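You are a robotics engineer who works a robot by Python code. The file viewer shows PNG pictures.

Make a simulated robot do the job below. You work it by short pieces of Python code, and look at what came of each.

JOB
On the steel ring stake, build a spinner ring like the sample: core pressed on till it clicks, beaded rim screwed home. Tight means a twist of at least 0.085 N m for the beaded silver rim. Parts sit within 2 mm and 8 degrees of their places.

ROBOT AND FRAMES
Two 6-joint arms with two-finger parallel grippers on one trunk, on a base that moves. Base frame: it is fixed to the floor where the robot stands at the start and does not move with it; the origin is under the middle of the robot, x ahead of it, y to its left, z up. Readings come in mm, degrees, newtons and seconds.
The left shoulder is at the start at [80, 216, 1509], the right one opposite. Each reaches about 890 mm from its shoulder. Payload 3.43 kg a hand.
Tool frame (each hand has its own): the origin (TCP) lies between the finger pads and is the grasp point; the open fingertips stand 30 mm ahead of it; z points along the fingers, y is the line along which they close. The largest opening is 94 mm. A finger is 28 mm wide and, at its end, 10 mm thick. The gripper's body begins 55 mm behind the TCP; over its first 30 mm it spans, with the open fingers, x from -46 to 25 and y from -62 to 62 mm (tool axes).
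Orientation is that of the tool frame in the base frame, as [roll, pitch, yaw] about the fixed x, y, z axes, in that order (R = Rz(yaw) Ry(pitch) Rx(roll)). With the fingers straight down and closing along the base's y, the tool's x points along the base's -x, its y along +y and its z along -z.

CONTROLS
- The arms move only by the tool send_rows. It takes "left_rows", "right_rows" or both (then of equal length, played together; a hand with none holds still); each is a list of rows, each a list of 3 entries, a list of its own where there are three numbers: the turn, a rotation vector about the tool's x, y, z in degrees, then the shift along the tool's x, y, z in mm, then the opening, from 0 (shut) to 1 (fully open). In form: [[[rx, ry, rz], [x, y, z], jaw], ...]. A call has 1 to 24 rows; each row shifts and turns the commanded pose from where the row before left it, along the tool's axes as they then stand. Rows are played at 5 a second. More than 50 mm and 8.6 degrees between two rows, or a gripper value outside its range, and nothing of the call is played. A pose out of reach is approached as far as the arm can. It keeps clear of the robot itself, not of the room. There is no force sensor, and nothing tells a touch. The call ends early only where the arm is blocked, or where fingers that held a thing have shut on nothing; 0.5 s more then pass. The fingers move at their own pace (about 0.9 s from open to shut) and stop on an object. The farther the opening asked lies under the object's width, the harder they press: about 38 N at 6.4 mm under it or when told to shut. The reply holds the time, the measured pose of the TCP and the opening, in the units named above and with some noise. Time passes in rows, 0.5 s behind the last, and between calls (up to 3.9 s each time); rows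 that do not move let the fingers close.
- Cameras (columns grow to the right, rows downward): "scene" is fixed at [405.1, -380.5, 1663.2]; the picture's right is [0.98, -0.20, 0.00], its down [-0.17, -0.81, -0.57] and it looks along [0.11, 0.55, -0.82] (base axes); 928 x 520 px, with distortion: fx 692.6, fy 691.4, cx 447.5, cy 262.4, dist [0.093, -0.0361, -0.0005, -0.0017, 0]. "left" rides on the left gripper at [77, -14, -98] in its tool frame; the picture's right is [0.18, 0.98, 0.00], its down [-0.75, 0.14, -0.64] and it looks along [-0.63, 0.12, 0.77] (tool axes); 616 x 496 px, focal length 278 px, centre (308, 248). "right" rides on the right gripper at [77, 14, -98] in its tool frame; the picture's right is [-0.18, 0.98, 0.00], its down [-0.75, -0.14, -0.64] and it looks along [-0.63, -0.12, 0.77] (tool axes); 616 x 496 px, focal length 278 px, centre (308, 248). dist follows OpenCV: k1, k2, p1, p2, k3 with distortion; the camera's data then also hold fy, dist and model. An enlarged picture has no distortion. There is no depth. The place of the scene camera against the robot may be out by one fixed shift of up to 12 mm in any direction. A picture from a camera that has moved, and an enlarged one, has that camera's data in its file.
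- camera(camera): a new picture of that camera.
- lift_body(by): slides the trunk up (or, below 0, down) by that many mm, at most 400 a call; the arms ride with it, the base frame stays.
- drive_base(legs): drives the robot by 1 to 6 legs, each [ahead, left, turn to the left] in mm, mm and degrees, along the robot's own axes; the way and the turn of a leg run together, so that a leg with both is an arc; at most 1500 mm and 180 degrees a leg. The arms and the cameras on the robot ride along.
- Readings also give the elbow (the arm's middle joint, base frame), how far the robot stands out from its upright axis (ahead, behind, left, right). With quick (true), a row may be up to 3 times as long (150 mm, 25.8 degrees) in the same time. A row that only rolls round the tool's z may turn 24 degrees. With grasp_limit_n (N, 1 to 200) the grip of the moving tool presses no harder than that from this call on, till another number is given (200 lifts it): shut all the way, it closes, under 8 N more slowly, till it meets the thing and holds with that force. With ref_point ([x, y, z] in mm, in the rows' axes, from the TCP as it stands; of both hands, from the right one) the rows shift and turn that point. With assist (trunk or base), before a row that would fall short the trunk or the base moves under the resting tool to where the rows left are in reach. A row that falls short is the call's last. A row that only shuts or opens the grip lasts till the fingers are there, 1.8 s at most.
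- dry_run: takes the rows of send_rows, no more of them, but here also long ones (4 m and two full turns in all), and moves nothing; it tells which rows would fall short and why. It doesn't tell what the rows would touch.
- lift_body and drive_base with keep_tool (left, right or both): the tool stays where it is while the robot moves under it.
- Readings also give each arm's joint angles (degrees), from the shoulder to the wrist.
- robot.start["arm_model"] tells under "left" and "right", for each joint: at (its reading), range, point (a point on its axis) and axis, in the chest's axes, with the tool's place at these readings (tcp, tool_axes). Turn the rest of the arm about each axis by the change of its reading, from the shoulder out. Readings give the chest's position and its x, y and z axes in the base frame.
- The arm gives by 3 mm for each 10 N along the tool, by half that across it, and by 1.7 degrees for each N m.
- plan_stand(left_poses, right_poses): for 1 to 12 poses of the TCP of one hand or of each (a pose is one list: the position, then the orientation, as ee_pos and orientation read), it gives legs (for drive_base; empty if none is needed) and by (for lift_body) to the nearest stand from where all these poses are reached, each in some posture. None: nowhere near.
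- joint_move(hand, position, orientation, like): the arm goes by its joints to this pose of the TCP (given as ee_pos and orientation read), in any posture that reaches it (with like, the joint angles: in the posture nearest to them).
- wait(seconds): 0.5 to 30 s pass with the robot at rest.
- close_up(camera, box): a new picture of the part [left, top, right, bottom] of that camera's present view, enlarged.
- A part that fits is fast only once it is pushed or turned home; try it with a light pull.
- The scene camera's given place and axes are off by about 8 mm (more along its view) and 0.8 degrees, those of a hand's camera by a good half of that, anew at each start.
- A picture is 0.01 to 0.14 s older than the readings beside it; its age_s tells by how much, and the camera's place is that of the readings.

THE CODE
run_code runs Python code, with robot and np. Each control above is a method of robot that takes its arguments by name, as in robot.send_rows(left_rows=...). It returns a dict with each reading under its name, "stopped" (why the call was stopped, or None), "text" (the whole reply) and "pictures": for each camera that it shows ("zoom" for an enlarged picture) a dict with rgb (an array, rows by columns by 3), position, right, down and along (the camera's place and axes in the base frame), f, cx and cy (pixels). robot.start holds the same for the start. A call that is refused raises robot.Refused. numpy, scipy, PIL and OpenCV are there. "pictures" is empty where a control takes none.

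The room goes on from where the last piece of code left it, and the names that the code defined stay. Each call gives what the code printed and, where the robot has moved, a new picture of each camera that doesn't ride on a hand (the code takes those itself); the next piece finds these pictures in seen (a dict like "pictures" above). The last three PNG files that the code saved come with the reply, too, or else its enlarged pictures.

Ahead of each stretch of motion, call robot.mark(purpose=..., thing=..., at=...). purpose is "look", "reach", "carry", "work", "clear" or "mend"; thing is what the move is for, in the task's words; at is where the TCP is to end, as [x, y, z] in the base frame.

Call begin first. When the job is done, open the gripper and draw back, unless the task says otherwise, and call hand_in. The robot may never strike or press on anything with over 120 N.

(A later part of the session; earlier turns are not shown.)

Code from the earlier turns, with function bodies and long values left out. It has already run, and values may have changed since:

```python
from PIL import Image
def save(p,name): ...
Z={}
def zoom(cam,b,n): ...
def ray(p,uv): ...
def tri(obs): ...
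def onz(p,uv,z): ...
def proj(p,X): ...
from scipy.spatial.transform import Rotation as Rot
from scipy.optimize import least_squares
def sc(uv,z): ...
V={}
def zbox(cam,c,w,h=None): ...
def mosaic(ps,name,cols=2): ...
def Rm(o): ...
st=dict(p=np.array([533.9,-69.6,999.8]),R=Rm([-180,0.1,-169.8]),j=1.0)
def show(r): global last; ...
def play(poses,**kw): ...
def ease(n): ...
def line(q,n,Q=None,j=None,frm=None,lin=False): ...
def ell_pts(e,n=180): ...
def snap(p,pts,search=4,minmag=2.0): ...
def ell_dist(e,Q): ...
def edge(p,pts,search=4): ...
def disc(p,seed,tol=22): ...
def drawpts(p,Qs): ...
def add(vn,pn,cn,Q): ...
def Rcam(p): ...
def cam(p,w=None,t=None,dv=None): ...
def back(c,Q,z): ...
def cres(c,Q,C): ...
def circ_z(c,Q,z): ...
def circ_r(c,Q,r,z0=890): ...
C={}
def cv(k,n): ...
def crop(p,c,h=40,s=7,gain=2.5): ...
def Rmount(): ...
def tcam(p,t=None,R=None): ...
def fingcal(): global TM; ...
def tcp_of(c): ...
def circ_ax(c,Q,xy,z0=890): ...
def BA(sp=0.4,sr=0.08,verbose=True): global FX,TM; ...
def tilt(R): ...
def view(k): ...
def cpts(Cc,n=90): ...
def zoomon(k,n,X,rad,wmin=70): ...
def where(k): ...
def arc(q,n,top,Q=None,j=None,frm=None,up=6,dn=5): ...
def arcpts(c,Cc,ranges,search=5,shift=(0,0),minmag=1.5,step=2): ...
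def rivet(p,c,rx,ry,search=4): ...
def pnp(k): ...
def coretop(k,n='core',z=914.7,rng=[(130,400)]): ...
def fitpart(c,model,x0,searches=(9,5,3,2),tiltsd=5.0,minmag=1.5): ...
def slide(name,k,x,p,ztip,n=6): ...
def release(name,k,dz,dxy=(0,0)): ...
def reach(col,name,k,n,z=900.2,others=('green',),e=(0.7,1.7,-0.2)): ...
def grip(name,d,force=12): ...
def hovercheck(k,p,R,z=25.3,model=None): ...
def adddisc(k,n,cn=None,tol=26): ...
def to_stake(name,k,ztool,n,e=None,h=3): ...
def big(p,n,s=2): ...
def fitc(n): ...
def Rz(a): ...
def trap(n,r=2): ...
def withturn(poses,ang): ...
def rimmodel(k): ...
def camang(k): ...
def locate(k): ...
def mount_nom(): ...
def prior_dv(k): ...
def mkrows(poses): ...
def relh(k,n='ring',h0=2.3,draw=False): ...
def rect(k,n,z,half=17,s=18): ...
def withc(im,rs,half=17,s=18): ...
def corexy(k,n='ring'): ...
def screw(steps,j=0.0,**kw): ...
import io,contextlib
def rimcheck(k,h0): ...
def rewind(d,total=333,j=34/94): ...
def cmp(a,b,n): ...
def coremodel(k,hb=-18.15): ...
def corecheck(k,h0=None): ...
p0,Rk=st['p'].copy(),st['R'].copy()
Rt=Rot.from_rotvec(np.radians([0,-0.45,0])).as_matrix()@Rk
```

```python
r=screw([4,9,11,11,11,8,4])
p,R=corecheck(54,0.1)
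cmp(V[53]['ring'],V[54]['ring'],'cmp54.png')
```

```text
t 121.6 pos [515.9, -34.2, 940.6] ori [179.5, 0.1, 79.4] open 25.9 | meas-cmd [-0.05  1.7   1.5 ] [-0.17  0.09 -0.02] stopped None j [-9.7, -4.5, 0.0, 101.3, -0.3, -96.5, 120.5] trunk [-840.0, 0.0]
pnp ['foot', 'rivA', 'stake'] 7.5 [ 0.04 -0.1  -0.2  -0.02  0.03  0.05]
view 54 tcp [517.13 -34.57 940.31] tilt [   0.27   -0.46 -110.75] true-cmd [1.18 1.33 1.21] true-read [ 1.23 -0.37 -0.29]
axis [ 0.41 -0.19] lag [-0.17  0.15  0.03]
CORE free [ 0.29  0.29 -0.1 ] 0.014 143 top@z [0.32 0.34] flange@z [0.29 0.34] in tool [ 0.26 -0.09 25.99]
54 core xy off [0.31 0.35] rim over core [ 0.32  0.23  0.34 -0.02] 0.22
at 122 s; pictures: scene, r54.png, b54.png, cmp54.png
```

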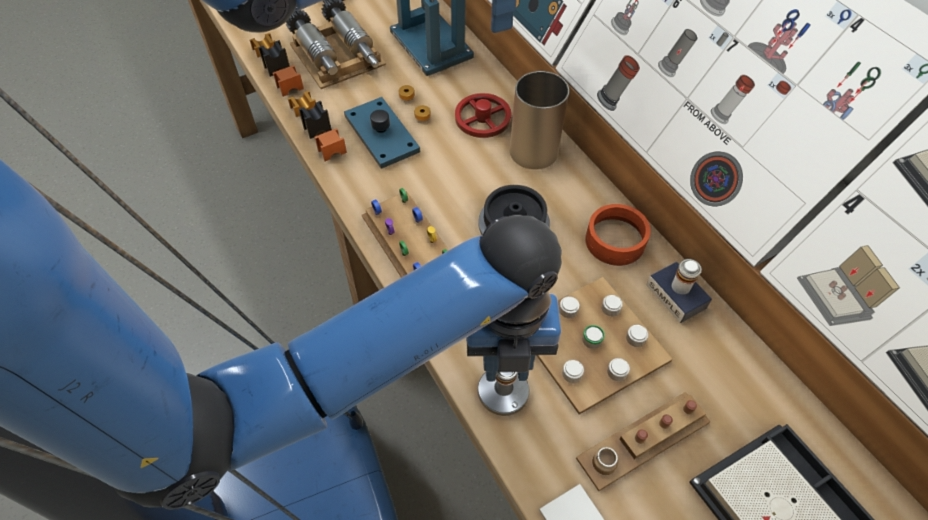

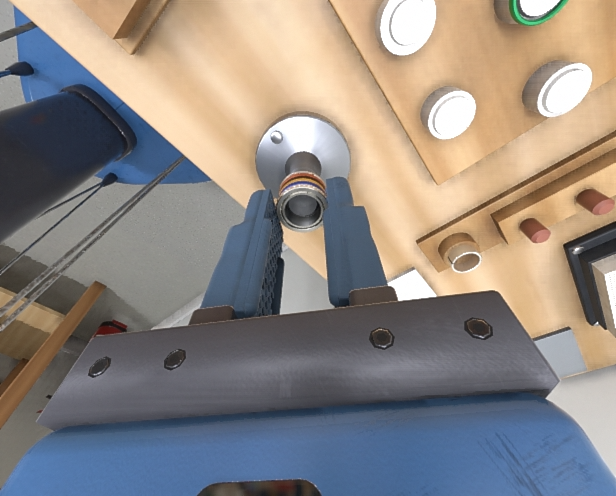

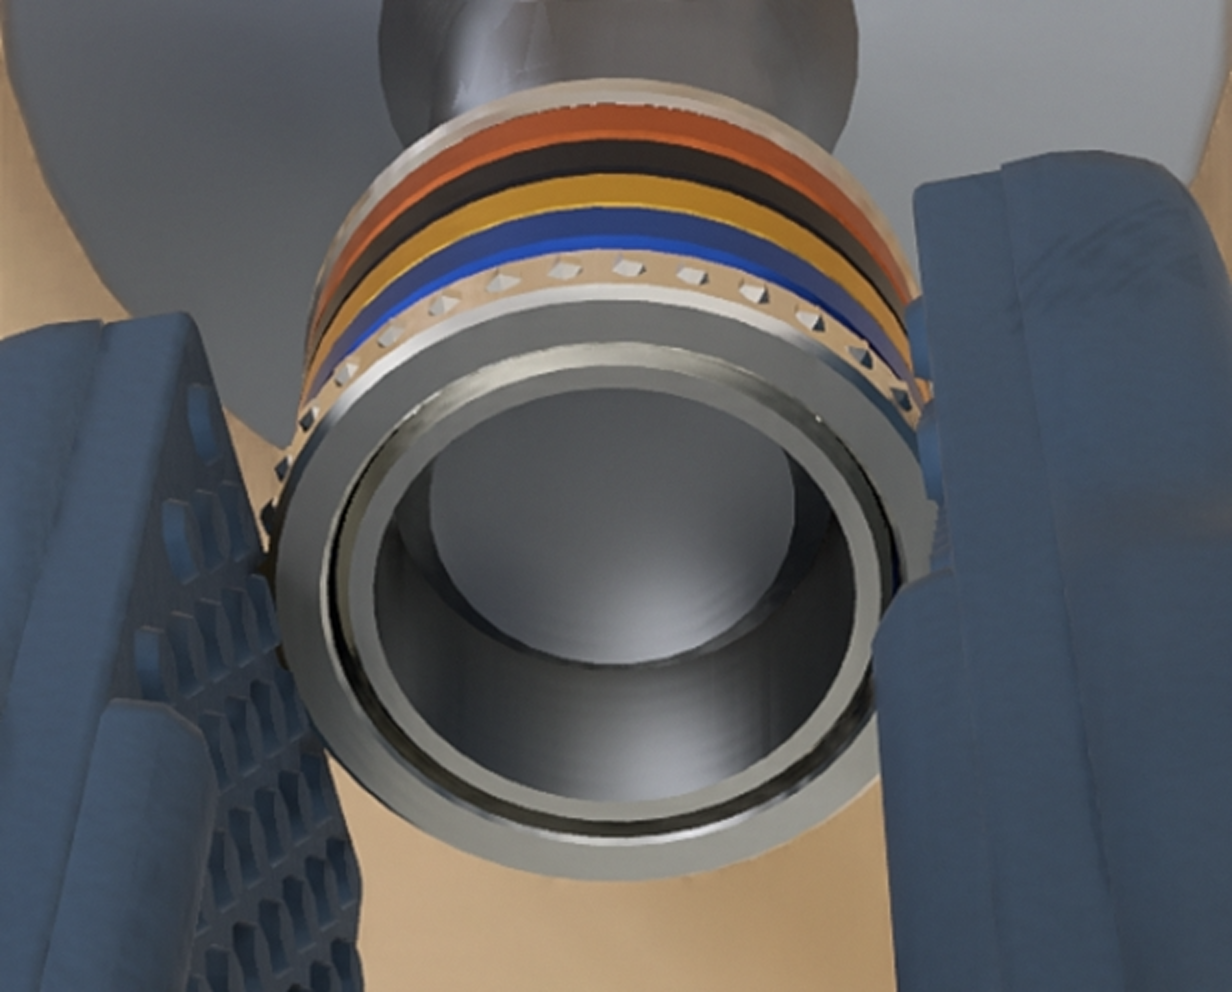

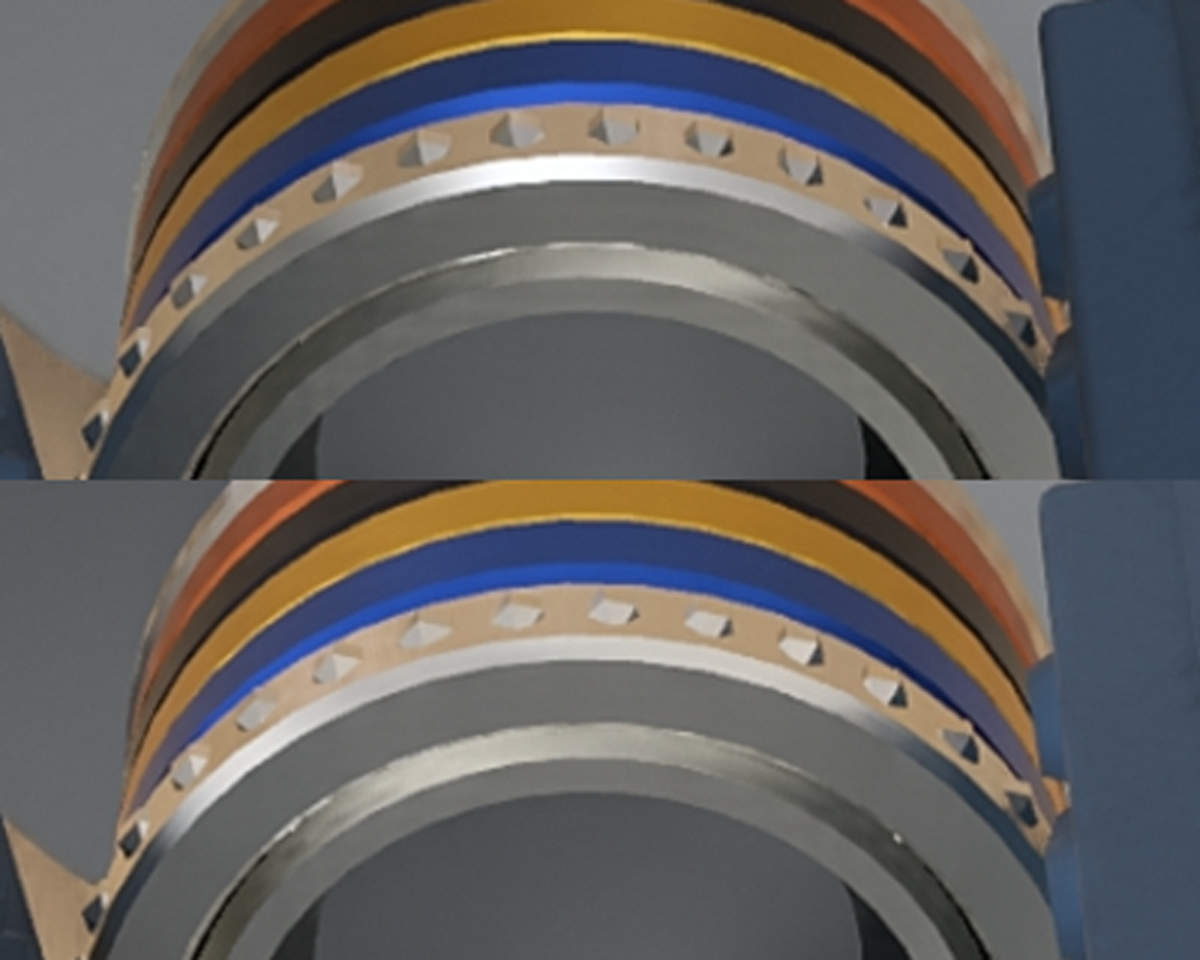

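```python
V['S']['sc7']=Z['sc7'];V['S']['sc28']=Z['sc28']
V['S']['s54']=zoom('scene',[482,352,528,398],'s54')
def rectS(n,z,half=17,s=18):
    return rect('S',n,z,half,s)
mosaic([withc(rectS(n,895.8),[13.19]) for n in('sc7','sc28','s37','s54')],'mS.png')
for n in('sc7','sc28','s37'):
    c=cv('S',n);g=np.r_[C['stake'][:2],895.8,13.19];out=[]
    for a in (172,185,200,212):
        t=np.radians(np.arange(a-6,a+6.1,1.5));X=np.c_[g[0]+g[3]*np.cos(t),g[1]+g[3]*np.sin(t),np.full(len(t),g[2])]
        Q,ok=snap(c,proj(c,X),c['f']/850*0.8,1.0);ok[0]=ok[-1]=False;out.append(np.median(cres(c,Q[ok],g)).round(2) if ok.any() else None)
    print(n,out)
```

```text
s54 {'f': 7839.6, 'cx': -185.9, 'cy': -1014.0} (518, 928, 3)
sc7 [np.float64(-0.42), np.float64(-0.61), np.float64(-0.77), None]
sc28 [np.float64(0.5), np.float64(0.31), np.float64(0.48), np.float64(-0.48)]
s37 [np.float64(-0.28), np.float64(-0.55), np.float64(-0.67), np.float64(-0.15)]
at 122 s; pictures: s54.png, mS.png
```

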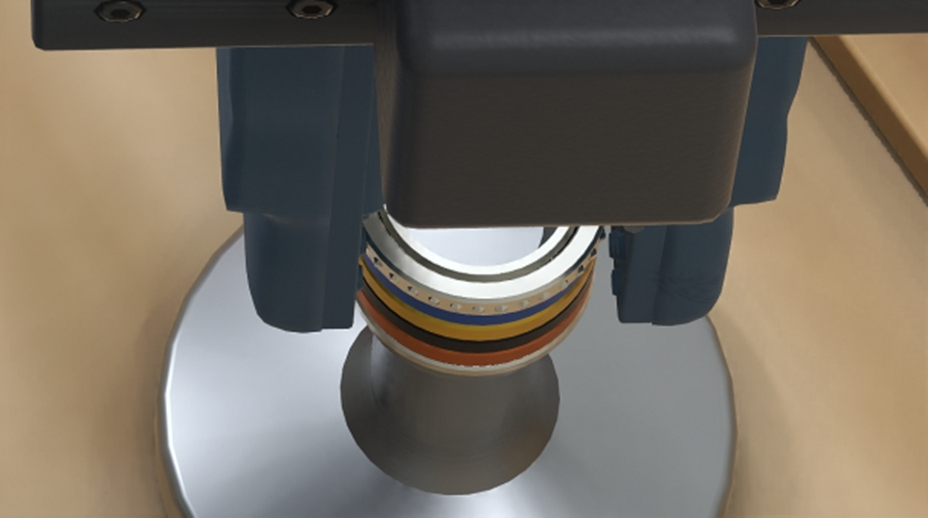

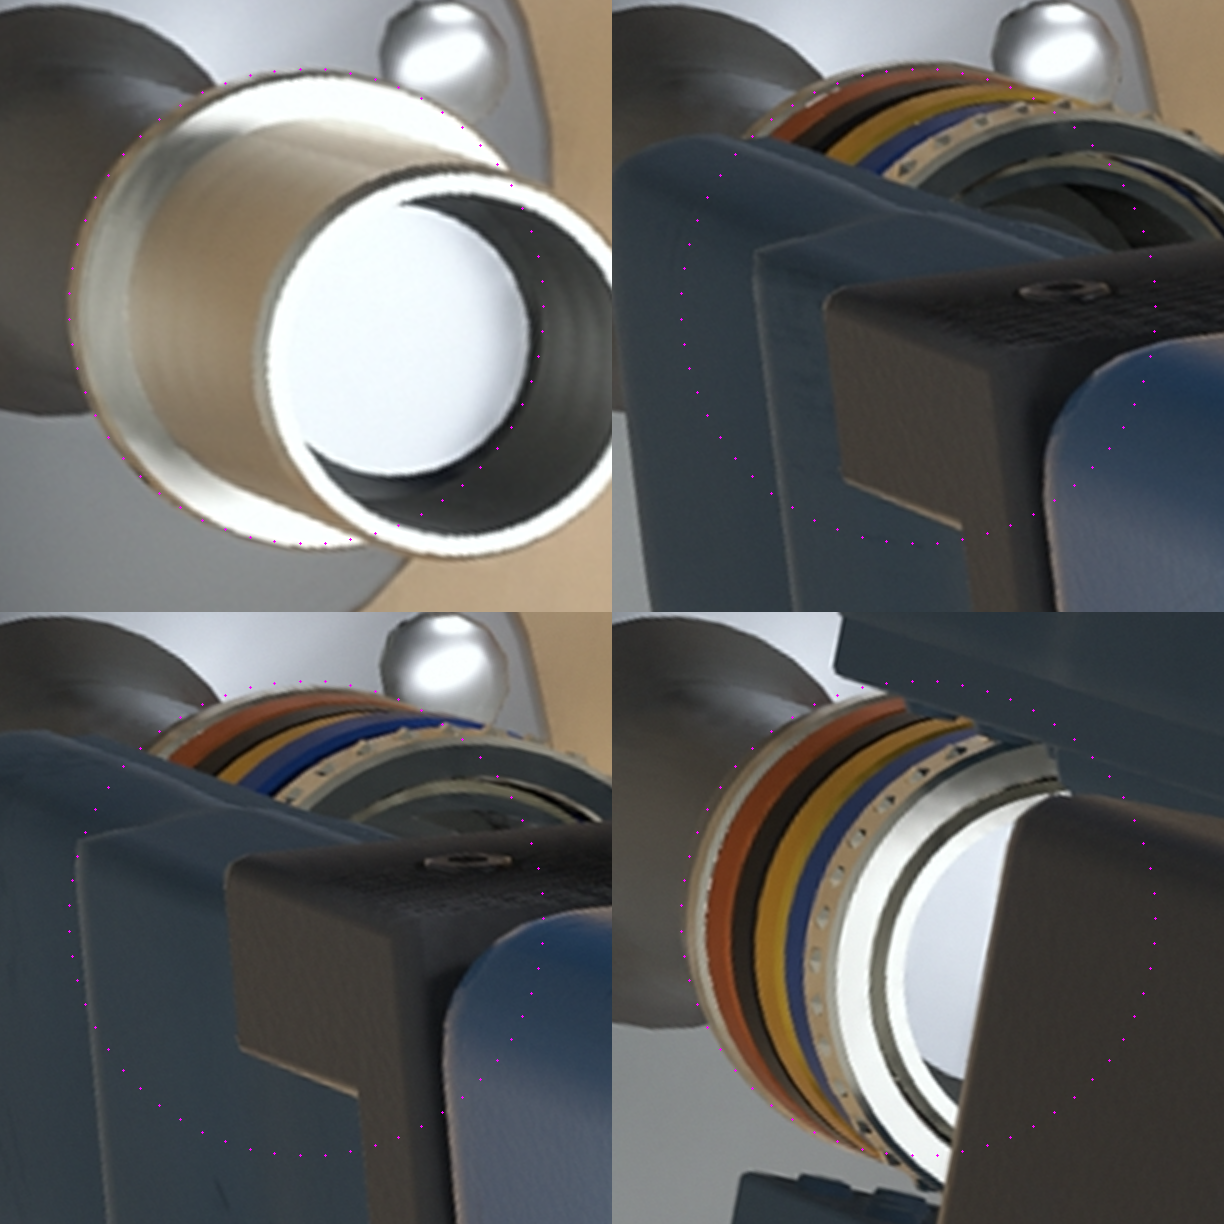

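```python
robot.mark(purpose='mend',thing='ring core',at=[517.2,-34.6,940.5])
p0,Rk=st['p'].copy(),st['R'].copy()
up=line(p0+[0.1,0,31],8);dn=line([515.9,-35.9,942.6],9,frm=up[-1])
ps=[(q,Rot.from_rotvec(np.radians([0,0.45*min(1,(i+1)/5),0])).as_matrix()@Q,j) for i,(q,Q,j) in enumerate(withturn(up+dn,-115))]
r=play(ps)
k=55;view(k);im=locate(k);pnp(k);V[k]['ring']=robot.close_up(camera='right',box=[256,165,350,241])['pictures']['zoom']
A=camang(k);add(k,'ring','stake',arcpts(cv(k,'ring'),C['stake'],[(A-95,A+95)],5));p,R=pnp(k)
print('core by grasp',(p+R@[0.26,-0.1,26.0]-C['coreS'][:3]).round(2),'axis',np.degrees(R[:2,2]).round(2))
x,e,im1=fitpart(cv(k,'ring'),coremodel(k)[::2],[*(p+R@[0.26,-0.1,26.0]),0,0],(4,2),1);print((x[:3]-C['coreS'][:3]).round(2),x[3:].round(2))
big(V[k]['ring'],'b55.png')
```

```text
t 125.5 pos [517.7, -34.3, 942.0] ori [-180.0, 0.1, -165.6] open 26.0 | meas-cmd [ 1.8  1.6 -0.6] [ 0.05  0.02 -0.02] stopped None j [-9.5, -4.3, 0.0, 101.4, 0.0, -97.0, 5.3] trunk [-840.0, 0.0]
pnp ['foot', 'rivA', 'rivB'] 9.1 [-0.33  0.12 -0.22  0.    0.02  0.01]
view 55 tcp [517.62 -34.66 941.56] tilt [ 0.02 -0.05  4.2 ] true-cmd [ 1.72  1.24 -1.04] true-read [-0.08 -0.36 -0.44]
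pnp ['foot', 'rivA', 'rivB', 'stake'] 9.9 [-0.33  0.01 -0.17  0.03  0.03  0.01]
view 55 tcp [517.62 -34.72 941.59] tilt [ 0.06 -0.05  4.2 ] true-cmd [ 1.72  1.18 -1.01] true-read [-0.08 -0.42 -0.41]
core by grasp [ 0.43 -0.18  1.17] axis [0.05 0.06]
[ 0.46 -0.17  1.11] [-0.42  0.04]
at 126 s; pictures: scene, r55.png, b55.png
```

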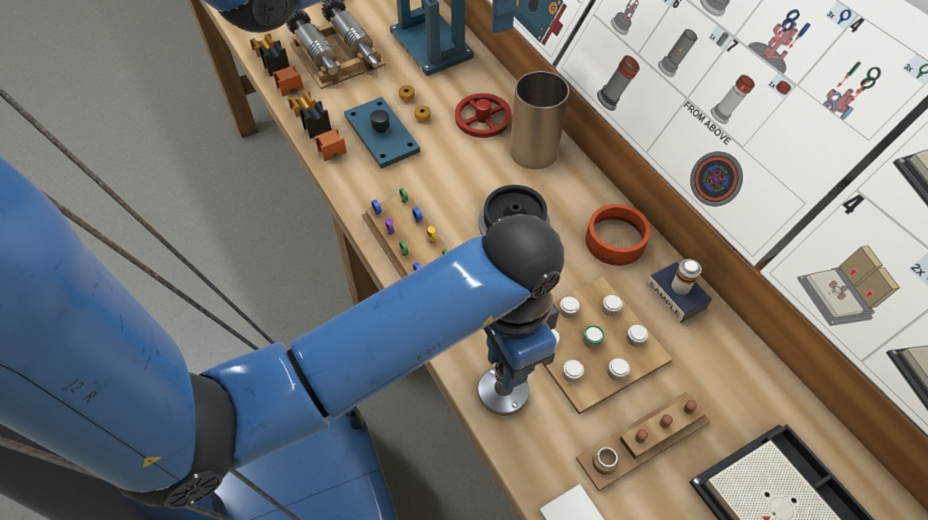

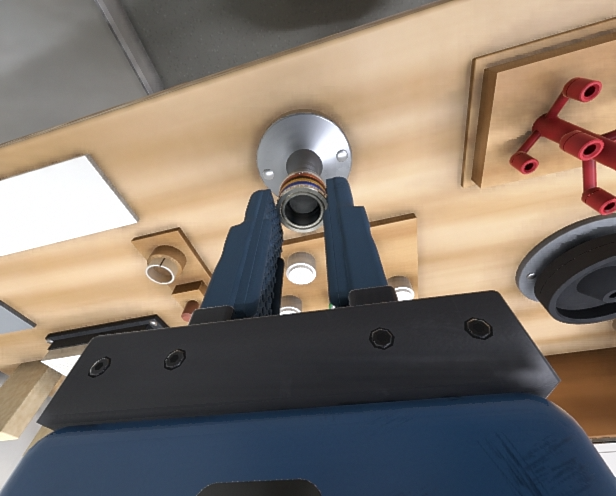

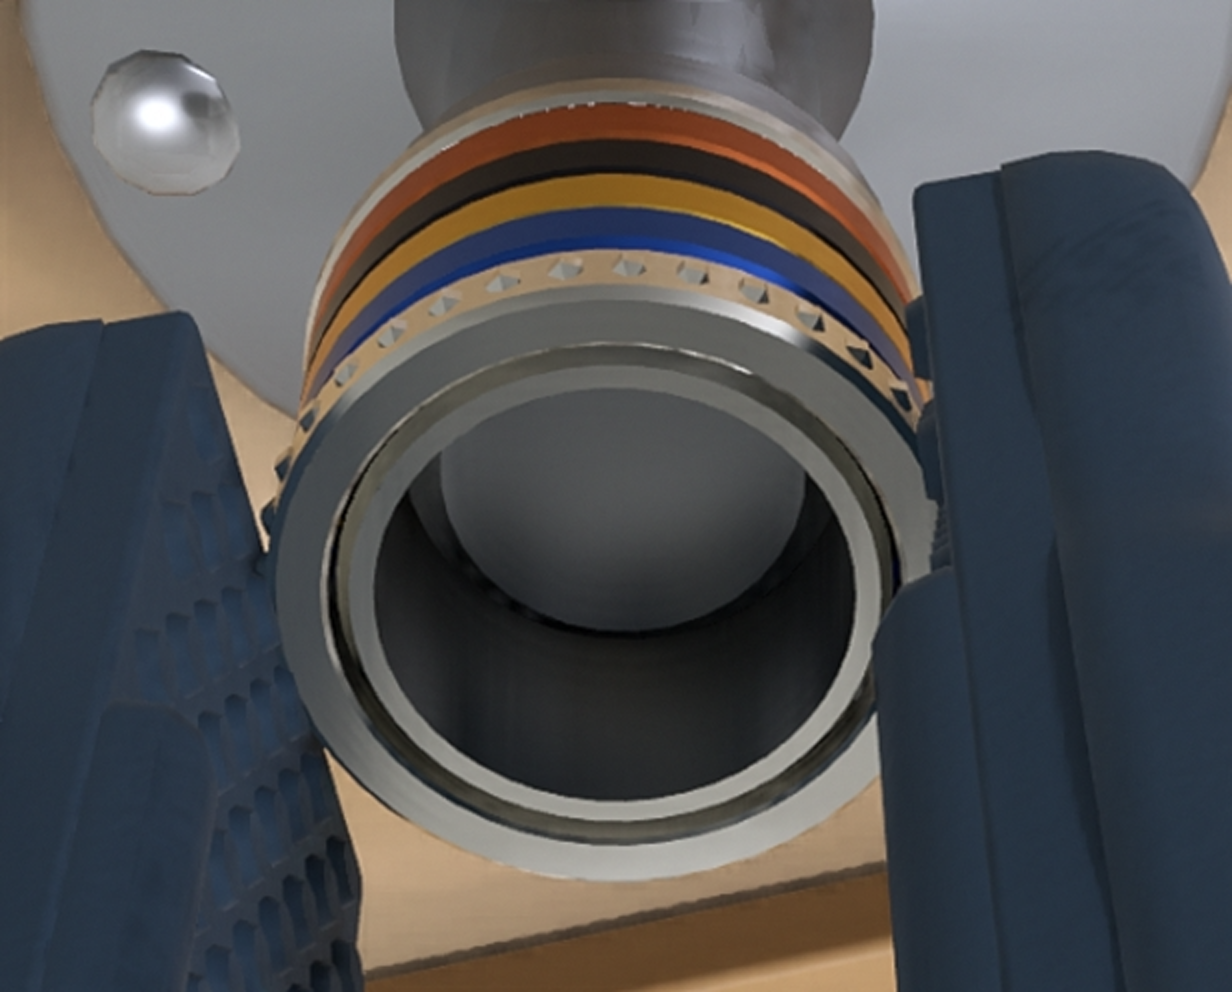

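```python
robot.mark(purpose='clear',thing='ring core',at=[517.2,-34.6,941.6])
q=st['p']+[-0.45,0.15,0]
r=play([(q,st['R'],0.0),(q,st['R'],32/94)])
p,R=corecheck(56)
```

```text
t 126.9 pos [517.3, -33.8, 941.9] ori [-180.0, 0.1, -165.7] open 36.1 | meas-cmd [ 1.85  1.95 -0.7 ] [ 0.05  0.02 -0.12] stopped None j [-9.7, -4.4, 0.0, 101.4, 0.0, -97.0, 5.5] trunk [-840.0, 0.0]
pnp ['foot', 'rivA', 'rivB', 'stake'] 9.8 [-0.36  0.06 -0.04  0.03  0.03  0.01]
view 56 tcp [517.14 -34.24 941.72] tilt [ 0.04 -0.04  4.11] true-cmd [ 1.69  1.51 -0.88] true-read [-0.16 -0.44 -0.18]
axis [0.04 0.04] lag [ 0.07  0.07 -0.11]
CORE free [-0.07  0.04  1.13] 0.013 142 top@z [ 0.65 -0.04] flange@z [0.39 0.1 ] in tool [ 0.33 -0.34 26.16]
at 127 s; pictures: scene, r56.png, b56.png
```

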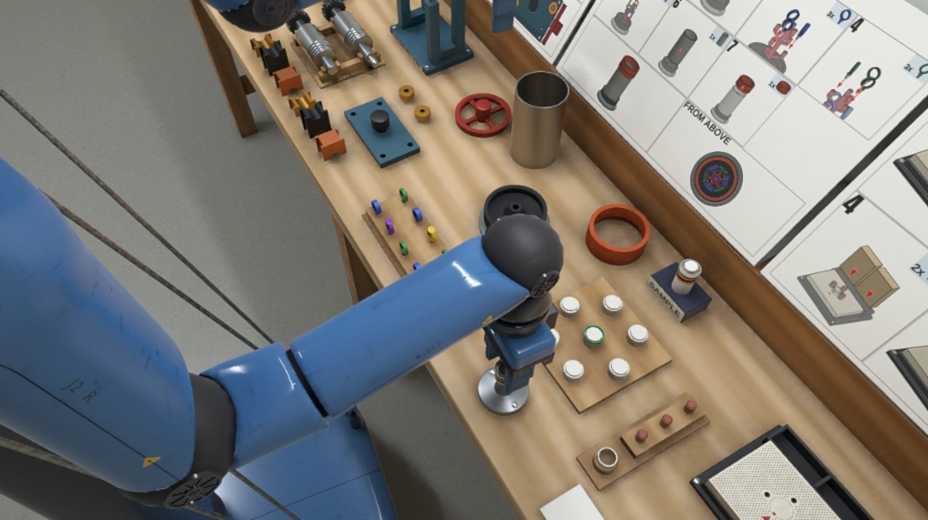

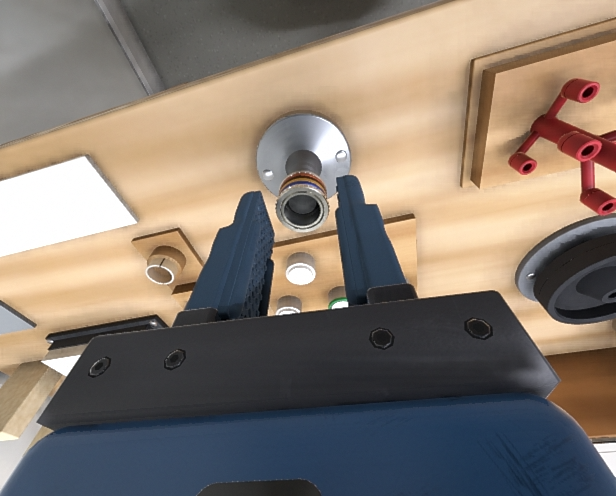

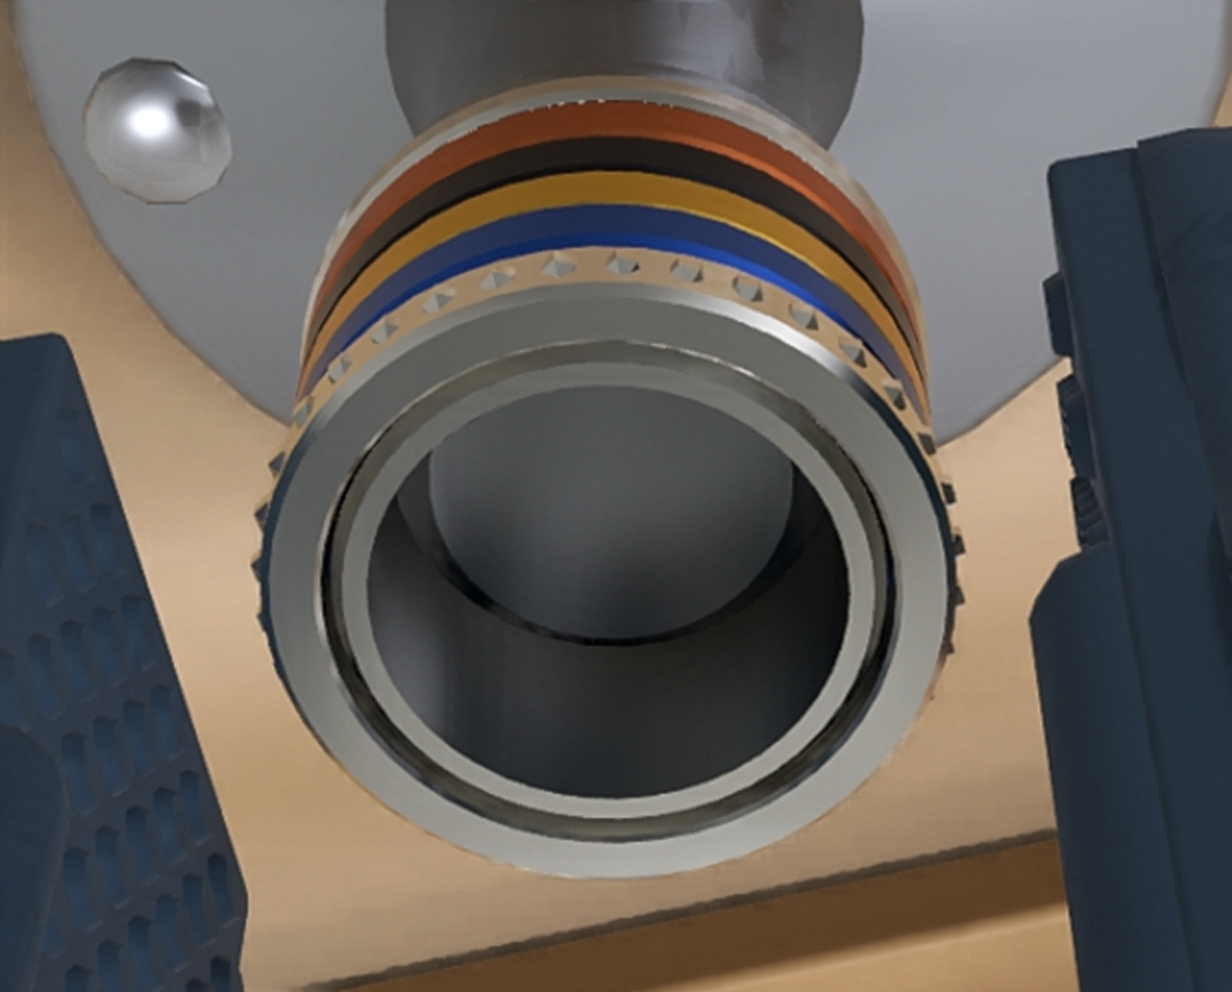

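```python
robot.mark(purpose='reach',thing='ring core',at=[517,-34.6,948])
q=np.array([515.7,-35.85,949.5]);R_=st['R']
r=play(line(q,3)+[(q,R_,17/94)])
if r['right_opening']<20:
    robot.mark(purpose='work',thing='ring core',at=[517,-34.6,944.5])
    r=play([(np.r_[q[:2],z],R_,17/94) for z in (948.3,946.5,944.7,943,941.6,940.8)])
    view(57);im=locate(57);pnp(57);V[57]['ring']=robot.close_up(camera='right',box=[256,165,350,241])['pictures']['zoom']
    c=cv(57,'ring');A=camang(57)
    im1=drawpts(c,[proj(c,cpts(C['coreS'])),proj(c,cpts([*C['stake'][:2],895.8,13.19])),proj(c,cpts(C['stake']))])
    mosaic([im,im1],'l57.png');big(V[57]['ring'],'b57.png')
```

```text
t 128.9 pos [516.5, -33.4, 948.0] ori [-180.0, 0.0, -165.7] open 17.0 | meas-cmd [ 0.8   2.45 -1.5 ] [ 0.02  0.11 -0.12] stopped None j [-9.7, -4.5, 0.0, 102.8, 0.0, -98.3, 5.5] trunk [-840.0, 0.0]
t 130.3 pos [516.2, -35.1, 944.7] ori [-179.9, 0.1, -165.7] open 17.0 | meas-cmd [0.5  0.75 3.9 ] [-0.05 -0.01 -0.12] stopped None j [-9.6, -4.3, 0.0, 101.9, 0.0, -97.5, 5.4] trunk [-840.0, 0.0]
pnp ['foot', 'rivA', 'rivB'] 6.9 [-0.13  0.26  0.04  0.    0.    0.02]
view 57 tcp [516.43 -34.58 945.15] tilt [-0.07 -0.12  4.12] true-cmd [0.73 1.27 4.35] true-read [0.23 0.52 0.45]
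at 130 s; pictures: scene, r57.png, l57.png, b57.png
```

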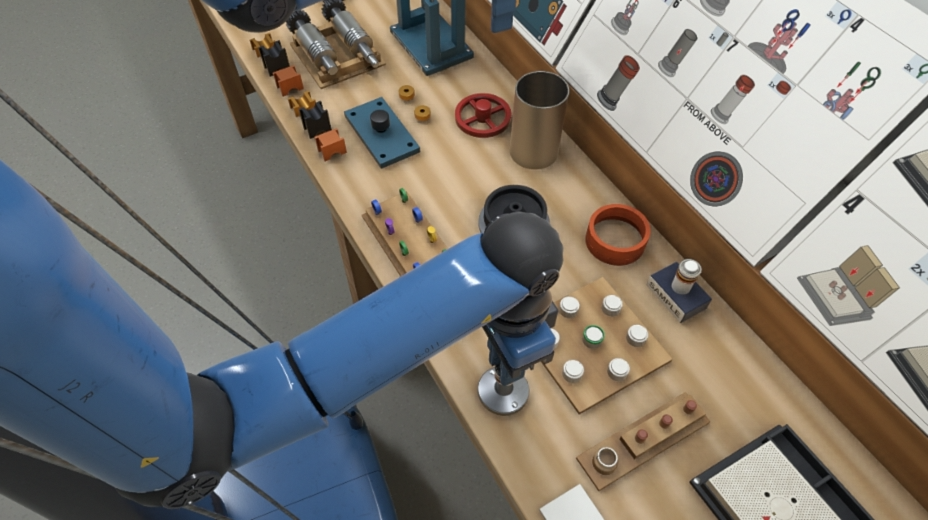

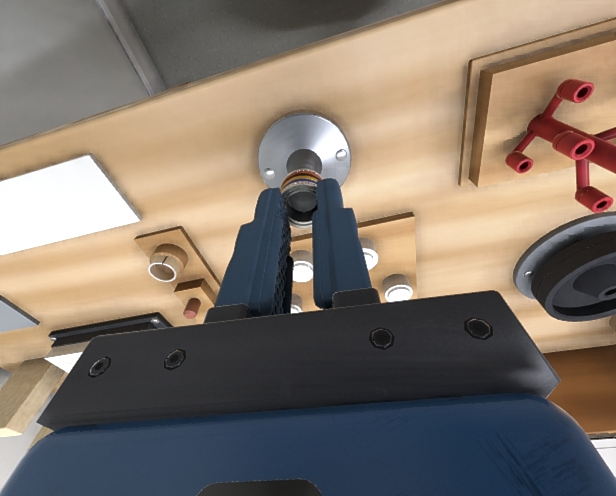

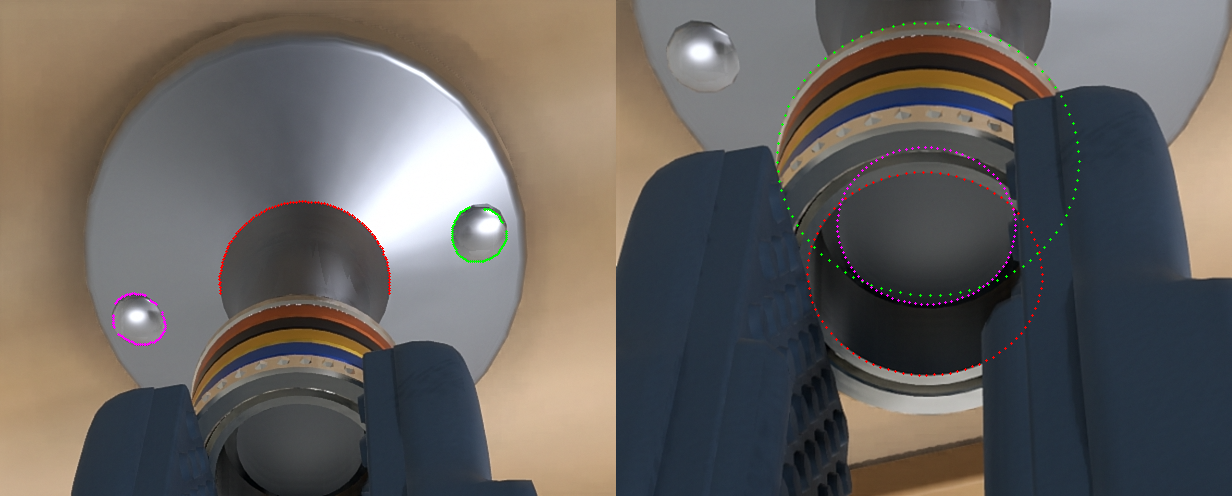

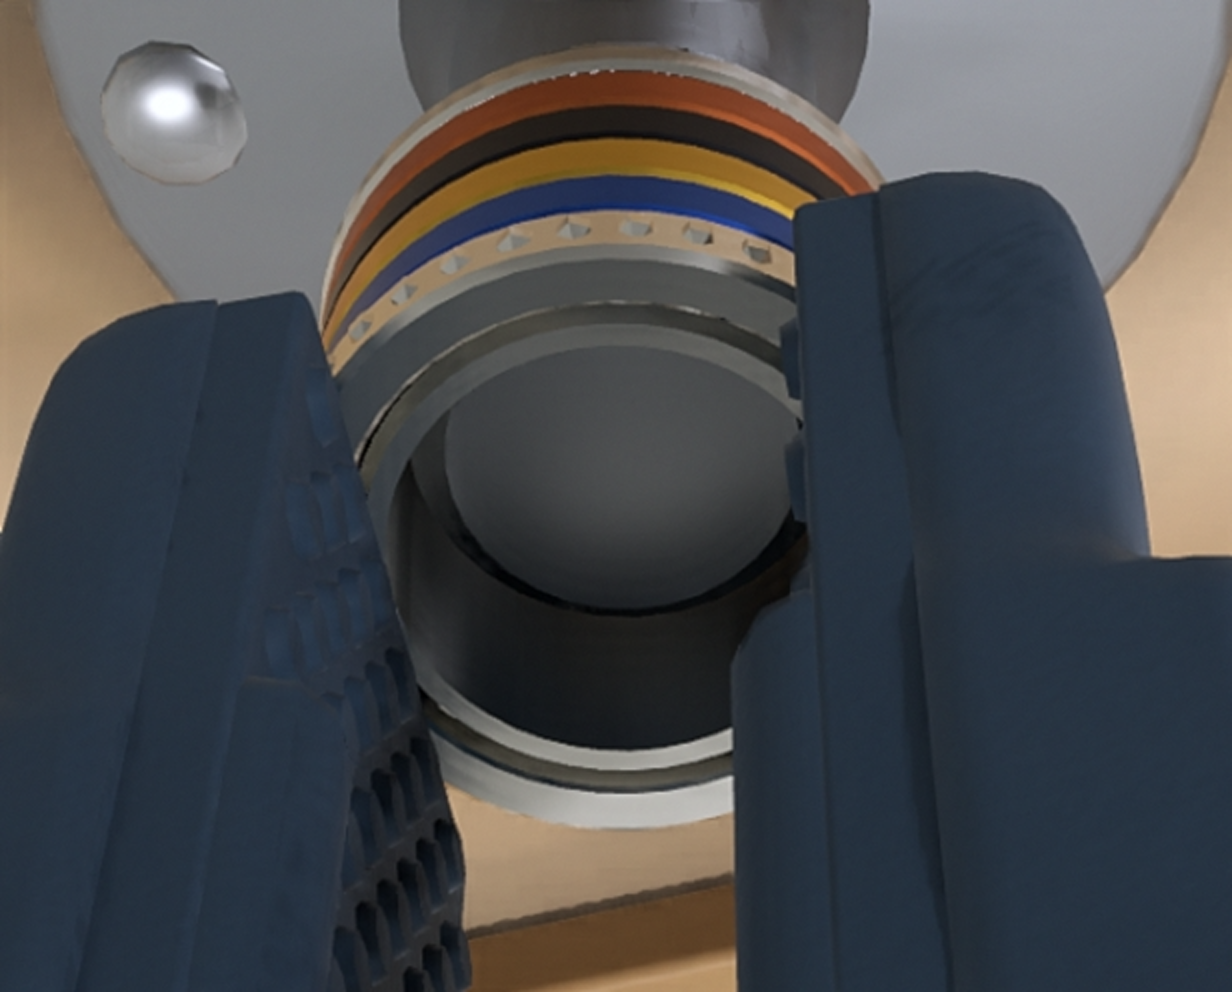

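```python
k=57
c=cv(k,'ring');A=camang(k);print(A)
big(V[k]['ring'],'b57.png')
z=robot.close_up(camera='right',box=[226,145,380,291])['pictures']['zoom'];big(z,'b57w.png')
zoom('scene',[482,352,528,398],'sc57')
```

```text
-356.30986205752754
sc57 {'f': 7839.6, 'cx': -185.9, 'cy': -1014.0} (518, 928, 3)
at 130 s; pictures: b57.png, b57w.png, sc57.png
```

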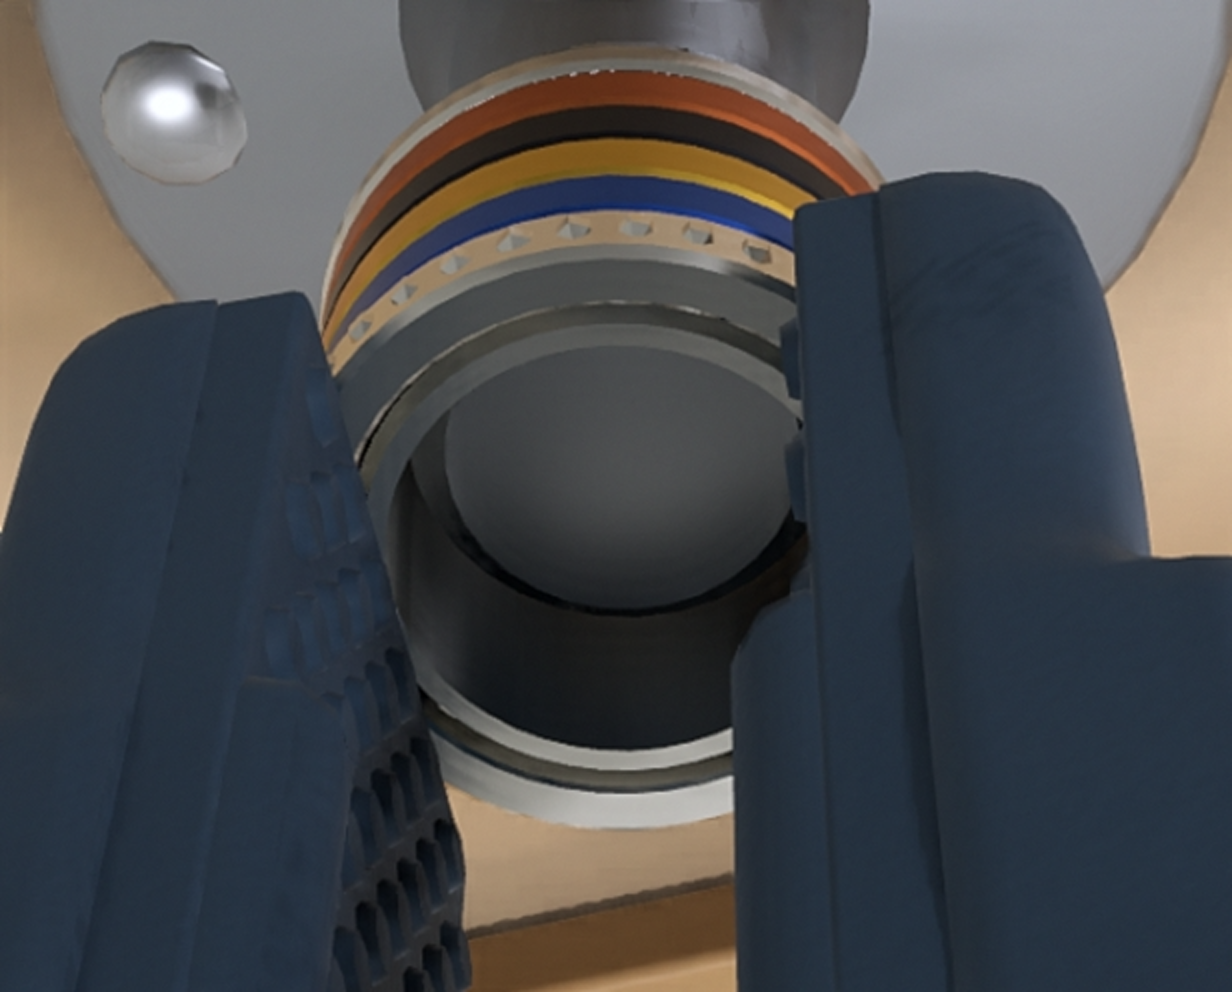

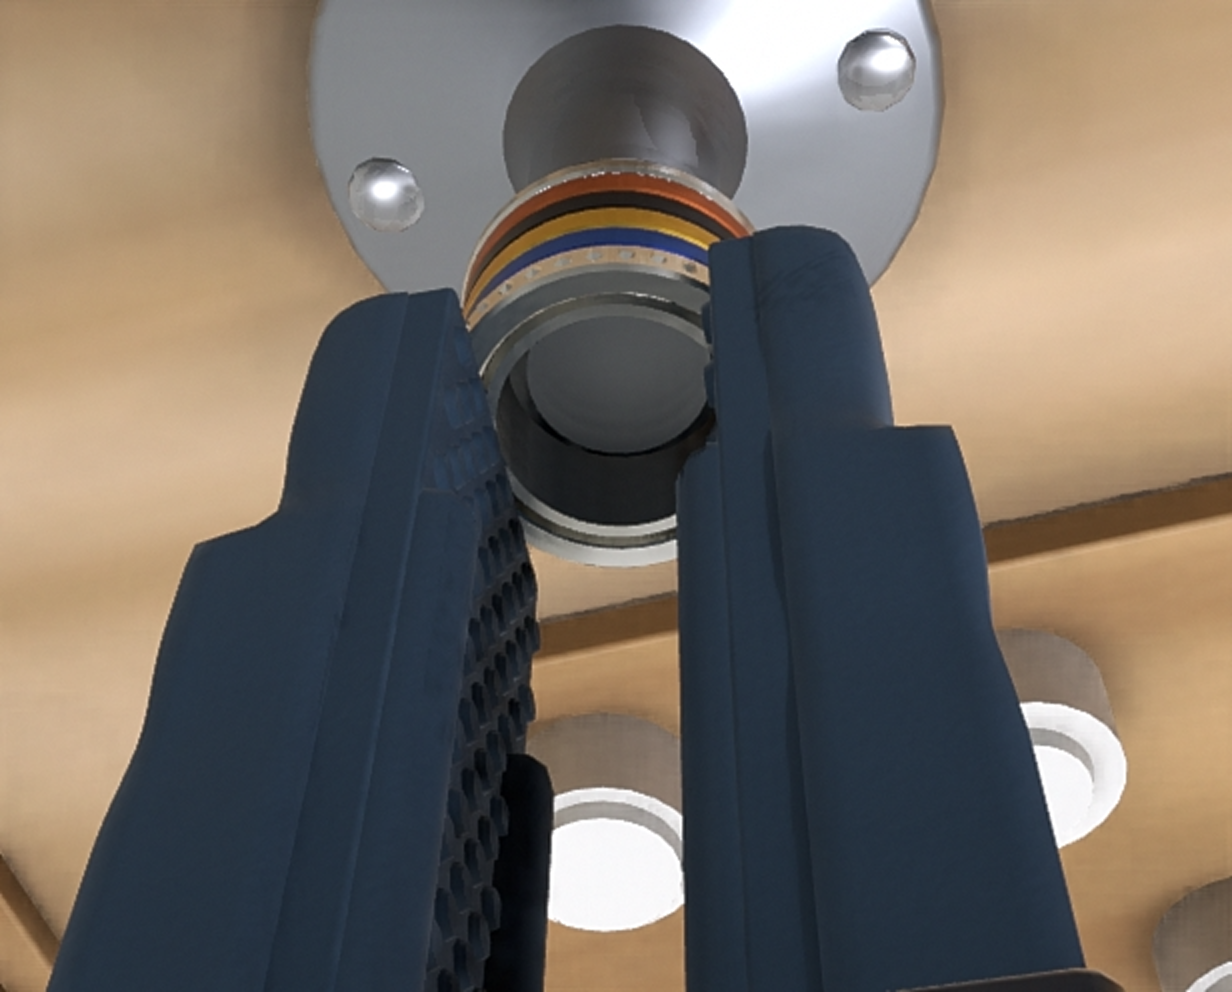

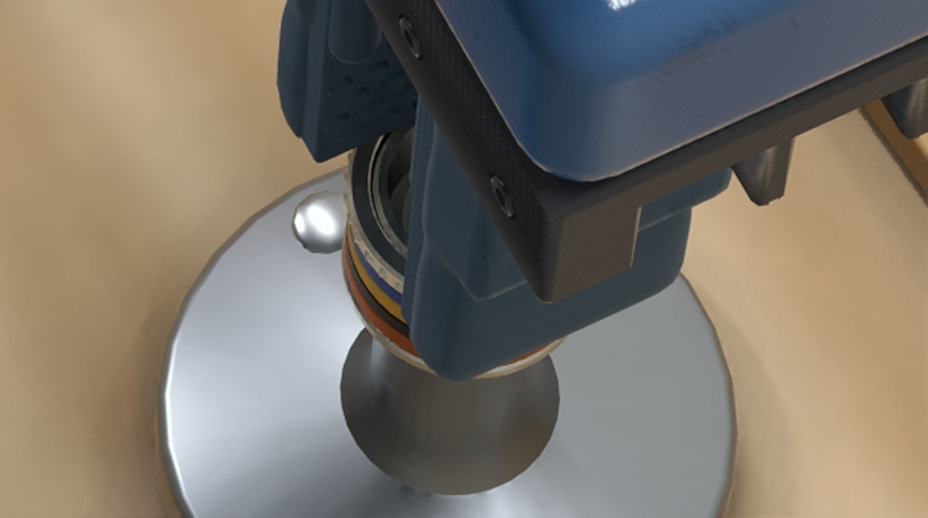

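```python
def topfit(k,draw=None):
    c=cv(k,'ring');A=camang(k);g=C['coreS'].copy()
    for sr in (5,2.5):
        Q=arcpts(c,g,RNG(A),sr);g[:2]=least_squares(lambda a:cres(c,Q,[a[0],a[1],g[2],g[3]]),g[:2],loss='cauchy',f_scale=.05).x
    s0=C['stake'].copy()
    Qs=arcpts(c,s0,[(A-55,A+55)],4);s=least_squares(lambda a:cres(c,Qs,[a[0],a[1],s0[2],s0[3]]),s0[:2],loss='cauchy',f_scale=.05).x
    print('core top@z',(g[:2]-C['stake'][:2]).round(2),len(Q),'pin',(s-C['stake'][:2]).round(2),len(Qs))
    if draw: 
        im=drawpts(c,[Q,Qs]); (im if isinstance(im,Image.Image) else Image.fromarray(im)).save(draw)
c=cv(57,'ring');A=camang(57)
for a in range(0,360,30):
    t=np.radians(A+a);g=C['coreS'];print(a,(proj(c,np.array([[g[0]+g[3]*np.cos(t),g[1]+g[3]*np.sin(t),g[2]]]))*2).round())
RNG=lambda A:[(A-25,A+25),(A+140,A+220)]
topfit(57,'t57.png')
```

```text
0 [[621. 750.]]
30 [[733. 725.]]
60 [[818. 655.]]
90 [[852. 556.]]
120 [[824. 453.]]
150 [[737. 375.]]
180 [[615. 345.]]
210 [[494. 374.]]
240 [[410. 453.]]
270 [[384. 556.]]
300 [[421. 655.]]
330 [[507. 725.]]
core top@z [0.01 0.11] 67 pin [0.   0.07] 48
at 130 s; pictures: t57.png
```

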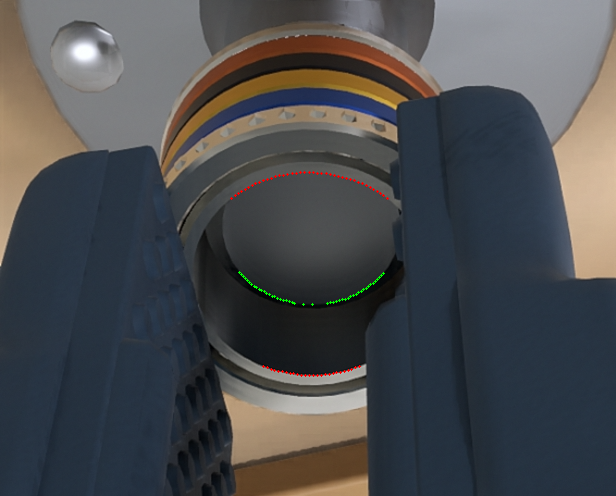

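```python
robot.mark(purpose='work',thing='core',at=[516.4,-34.6,945.0])
r=play(line(st['p']+[0,0,-5.7],5))
def chk17(k):
    view(k);locate(k)
    with contextlib.redirect_stdout(io.StringIO()): pnp(k)
    V[k]['ring']=robot.close_up(camera='right',box=[256,165,350,241])['pictures']['zoom']
    p,R=pnp(k);print('axis',np.degrees(R[:2,2]).round(2),'lag',Rot.from_matrix(R@st['R'].T).as_rotvec(degrees=True).round(2))
    topfit(k);big(V[k]['ring'],f'b{k}.png')
chk17(58)
```

```text
t 131.4 pos [516.1, -35.0, 944.5] ori [-179.9, 0.3, -165.7] open 17.0 | meas-cmd [0.4  0.85 9.4 ] [ 0.   -0.2  -0.12] stopped None j [-9.6, -4.2, 0.0, 101.7, -0.1, -97.3, 5.4] trunk [-840.0, 0.0]
pnp ['foot', 'rivA', 'rivB'] 8.5 [-0.32  0.74  0.21  0.02  0.01  0.03]
view 58 tcp [516.35 -34.64 944.85] tilt [-0.01 -0.31  4.14] true-cmd [0.65 1.21 9.75] true-read [0.25 0.36 0.35]
axis [0.31 0.  ] lag [ 0.02 -0.2  -0.08]
core top@z [-0.07  0.03] 67 pin [-0.03 -0.  ] 54
at 131 s; pictures: scene, r58.png, b58.png
```

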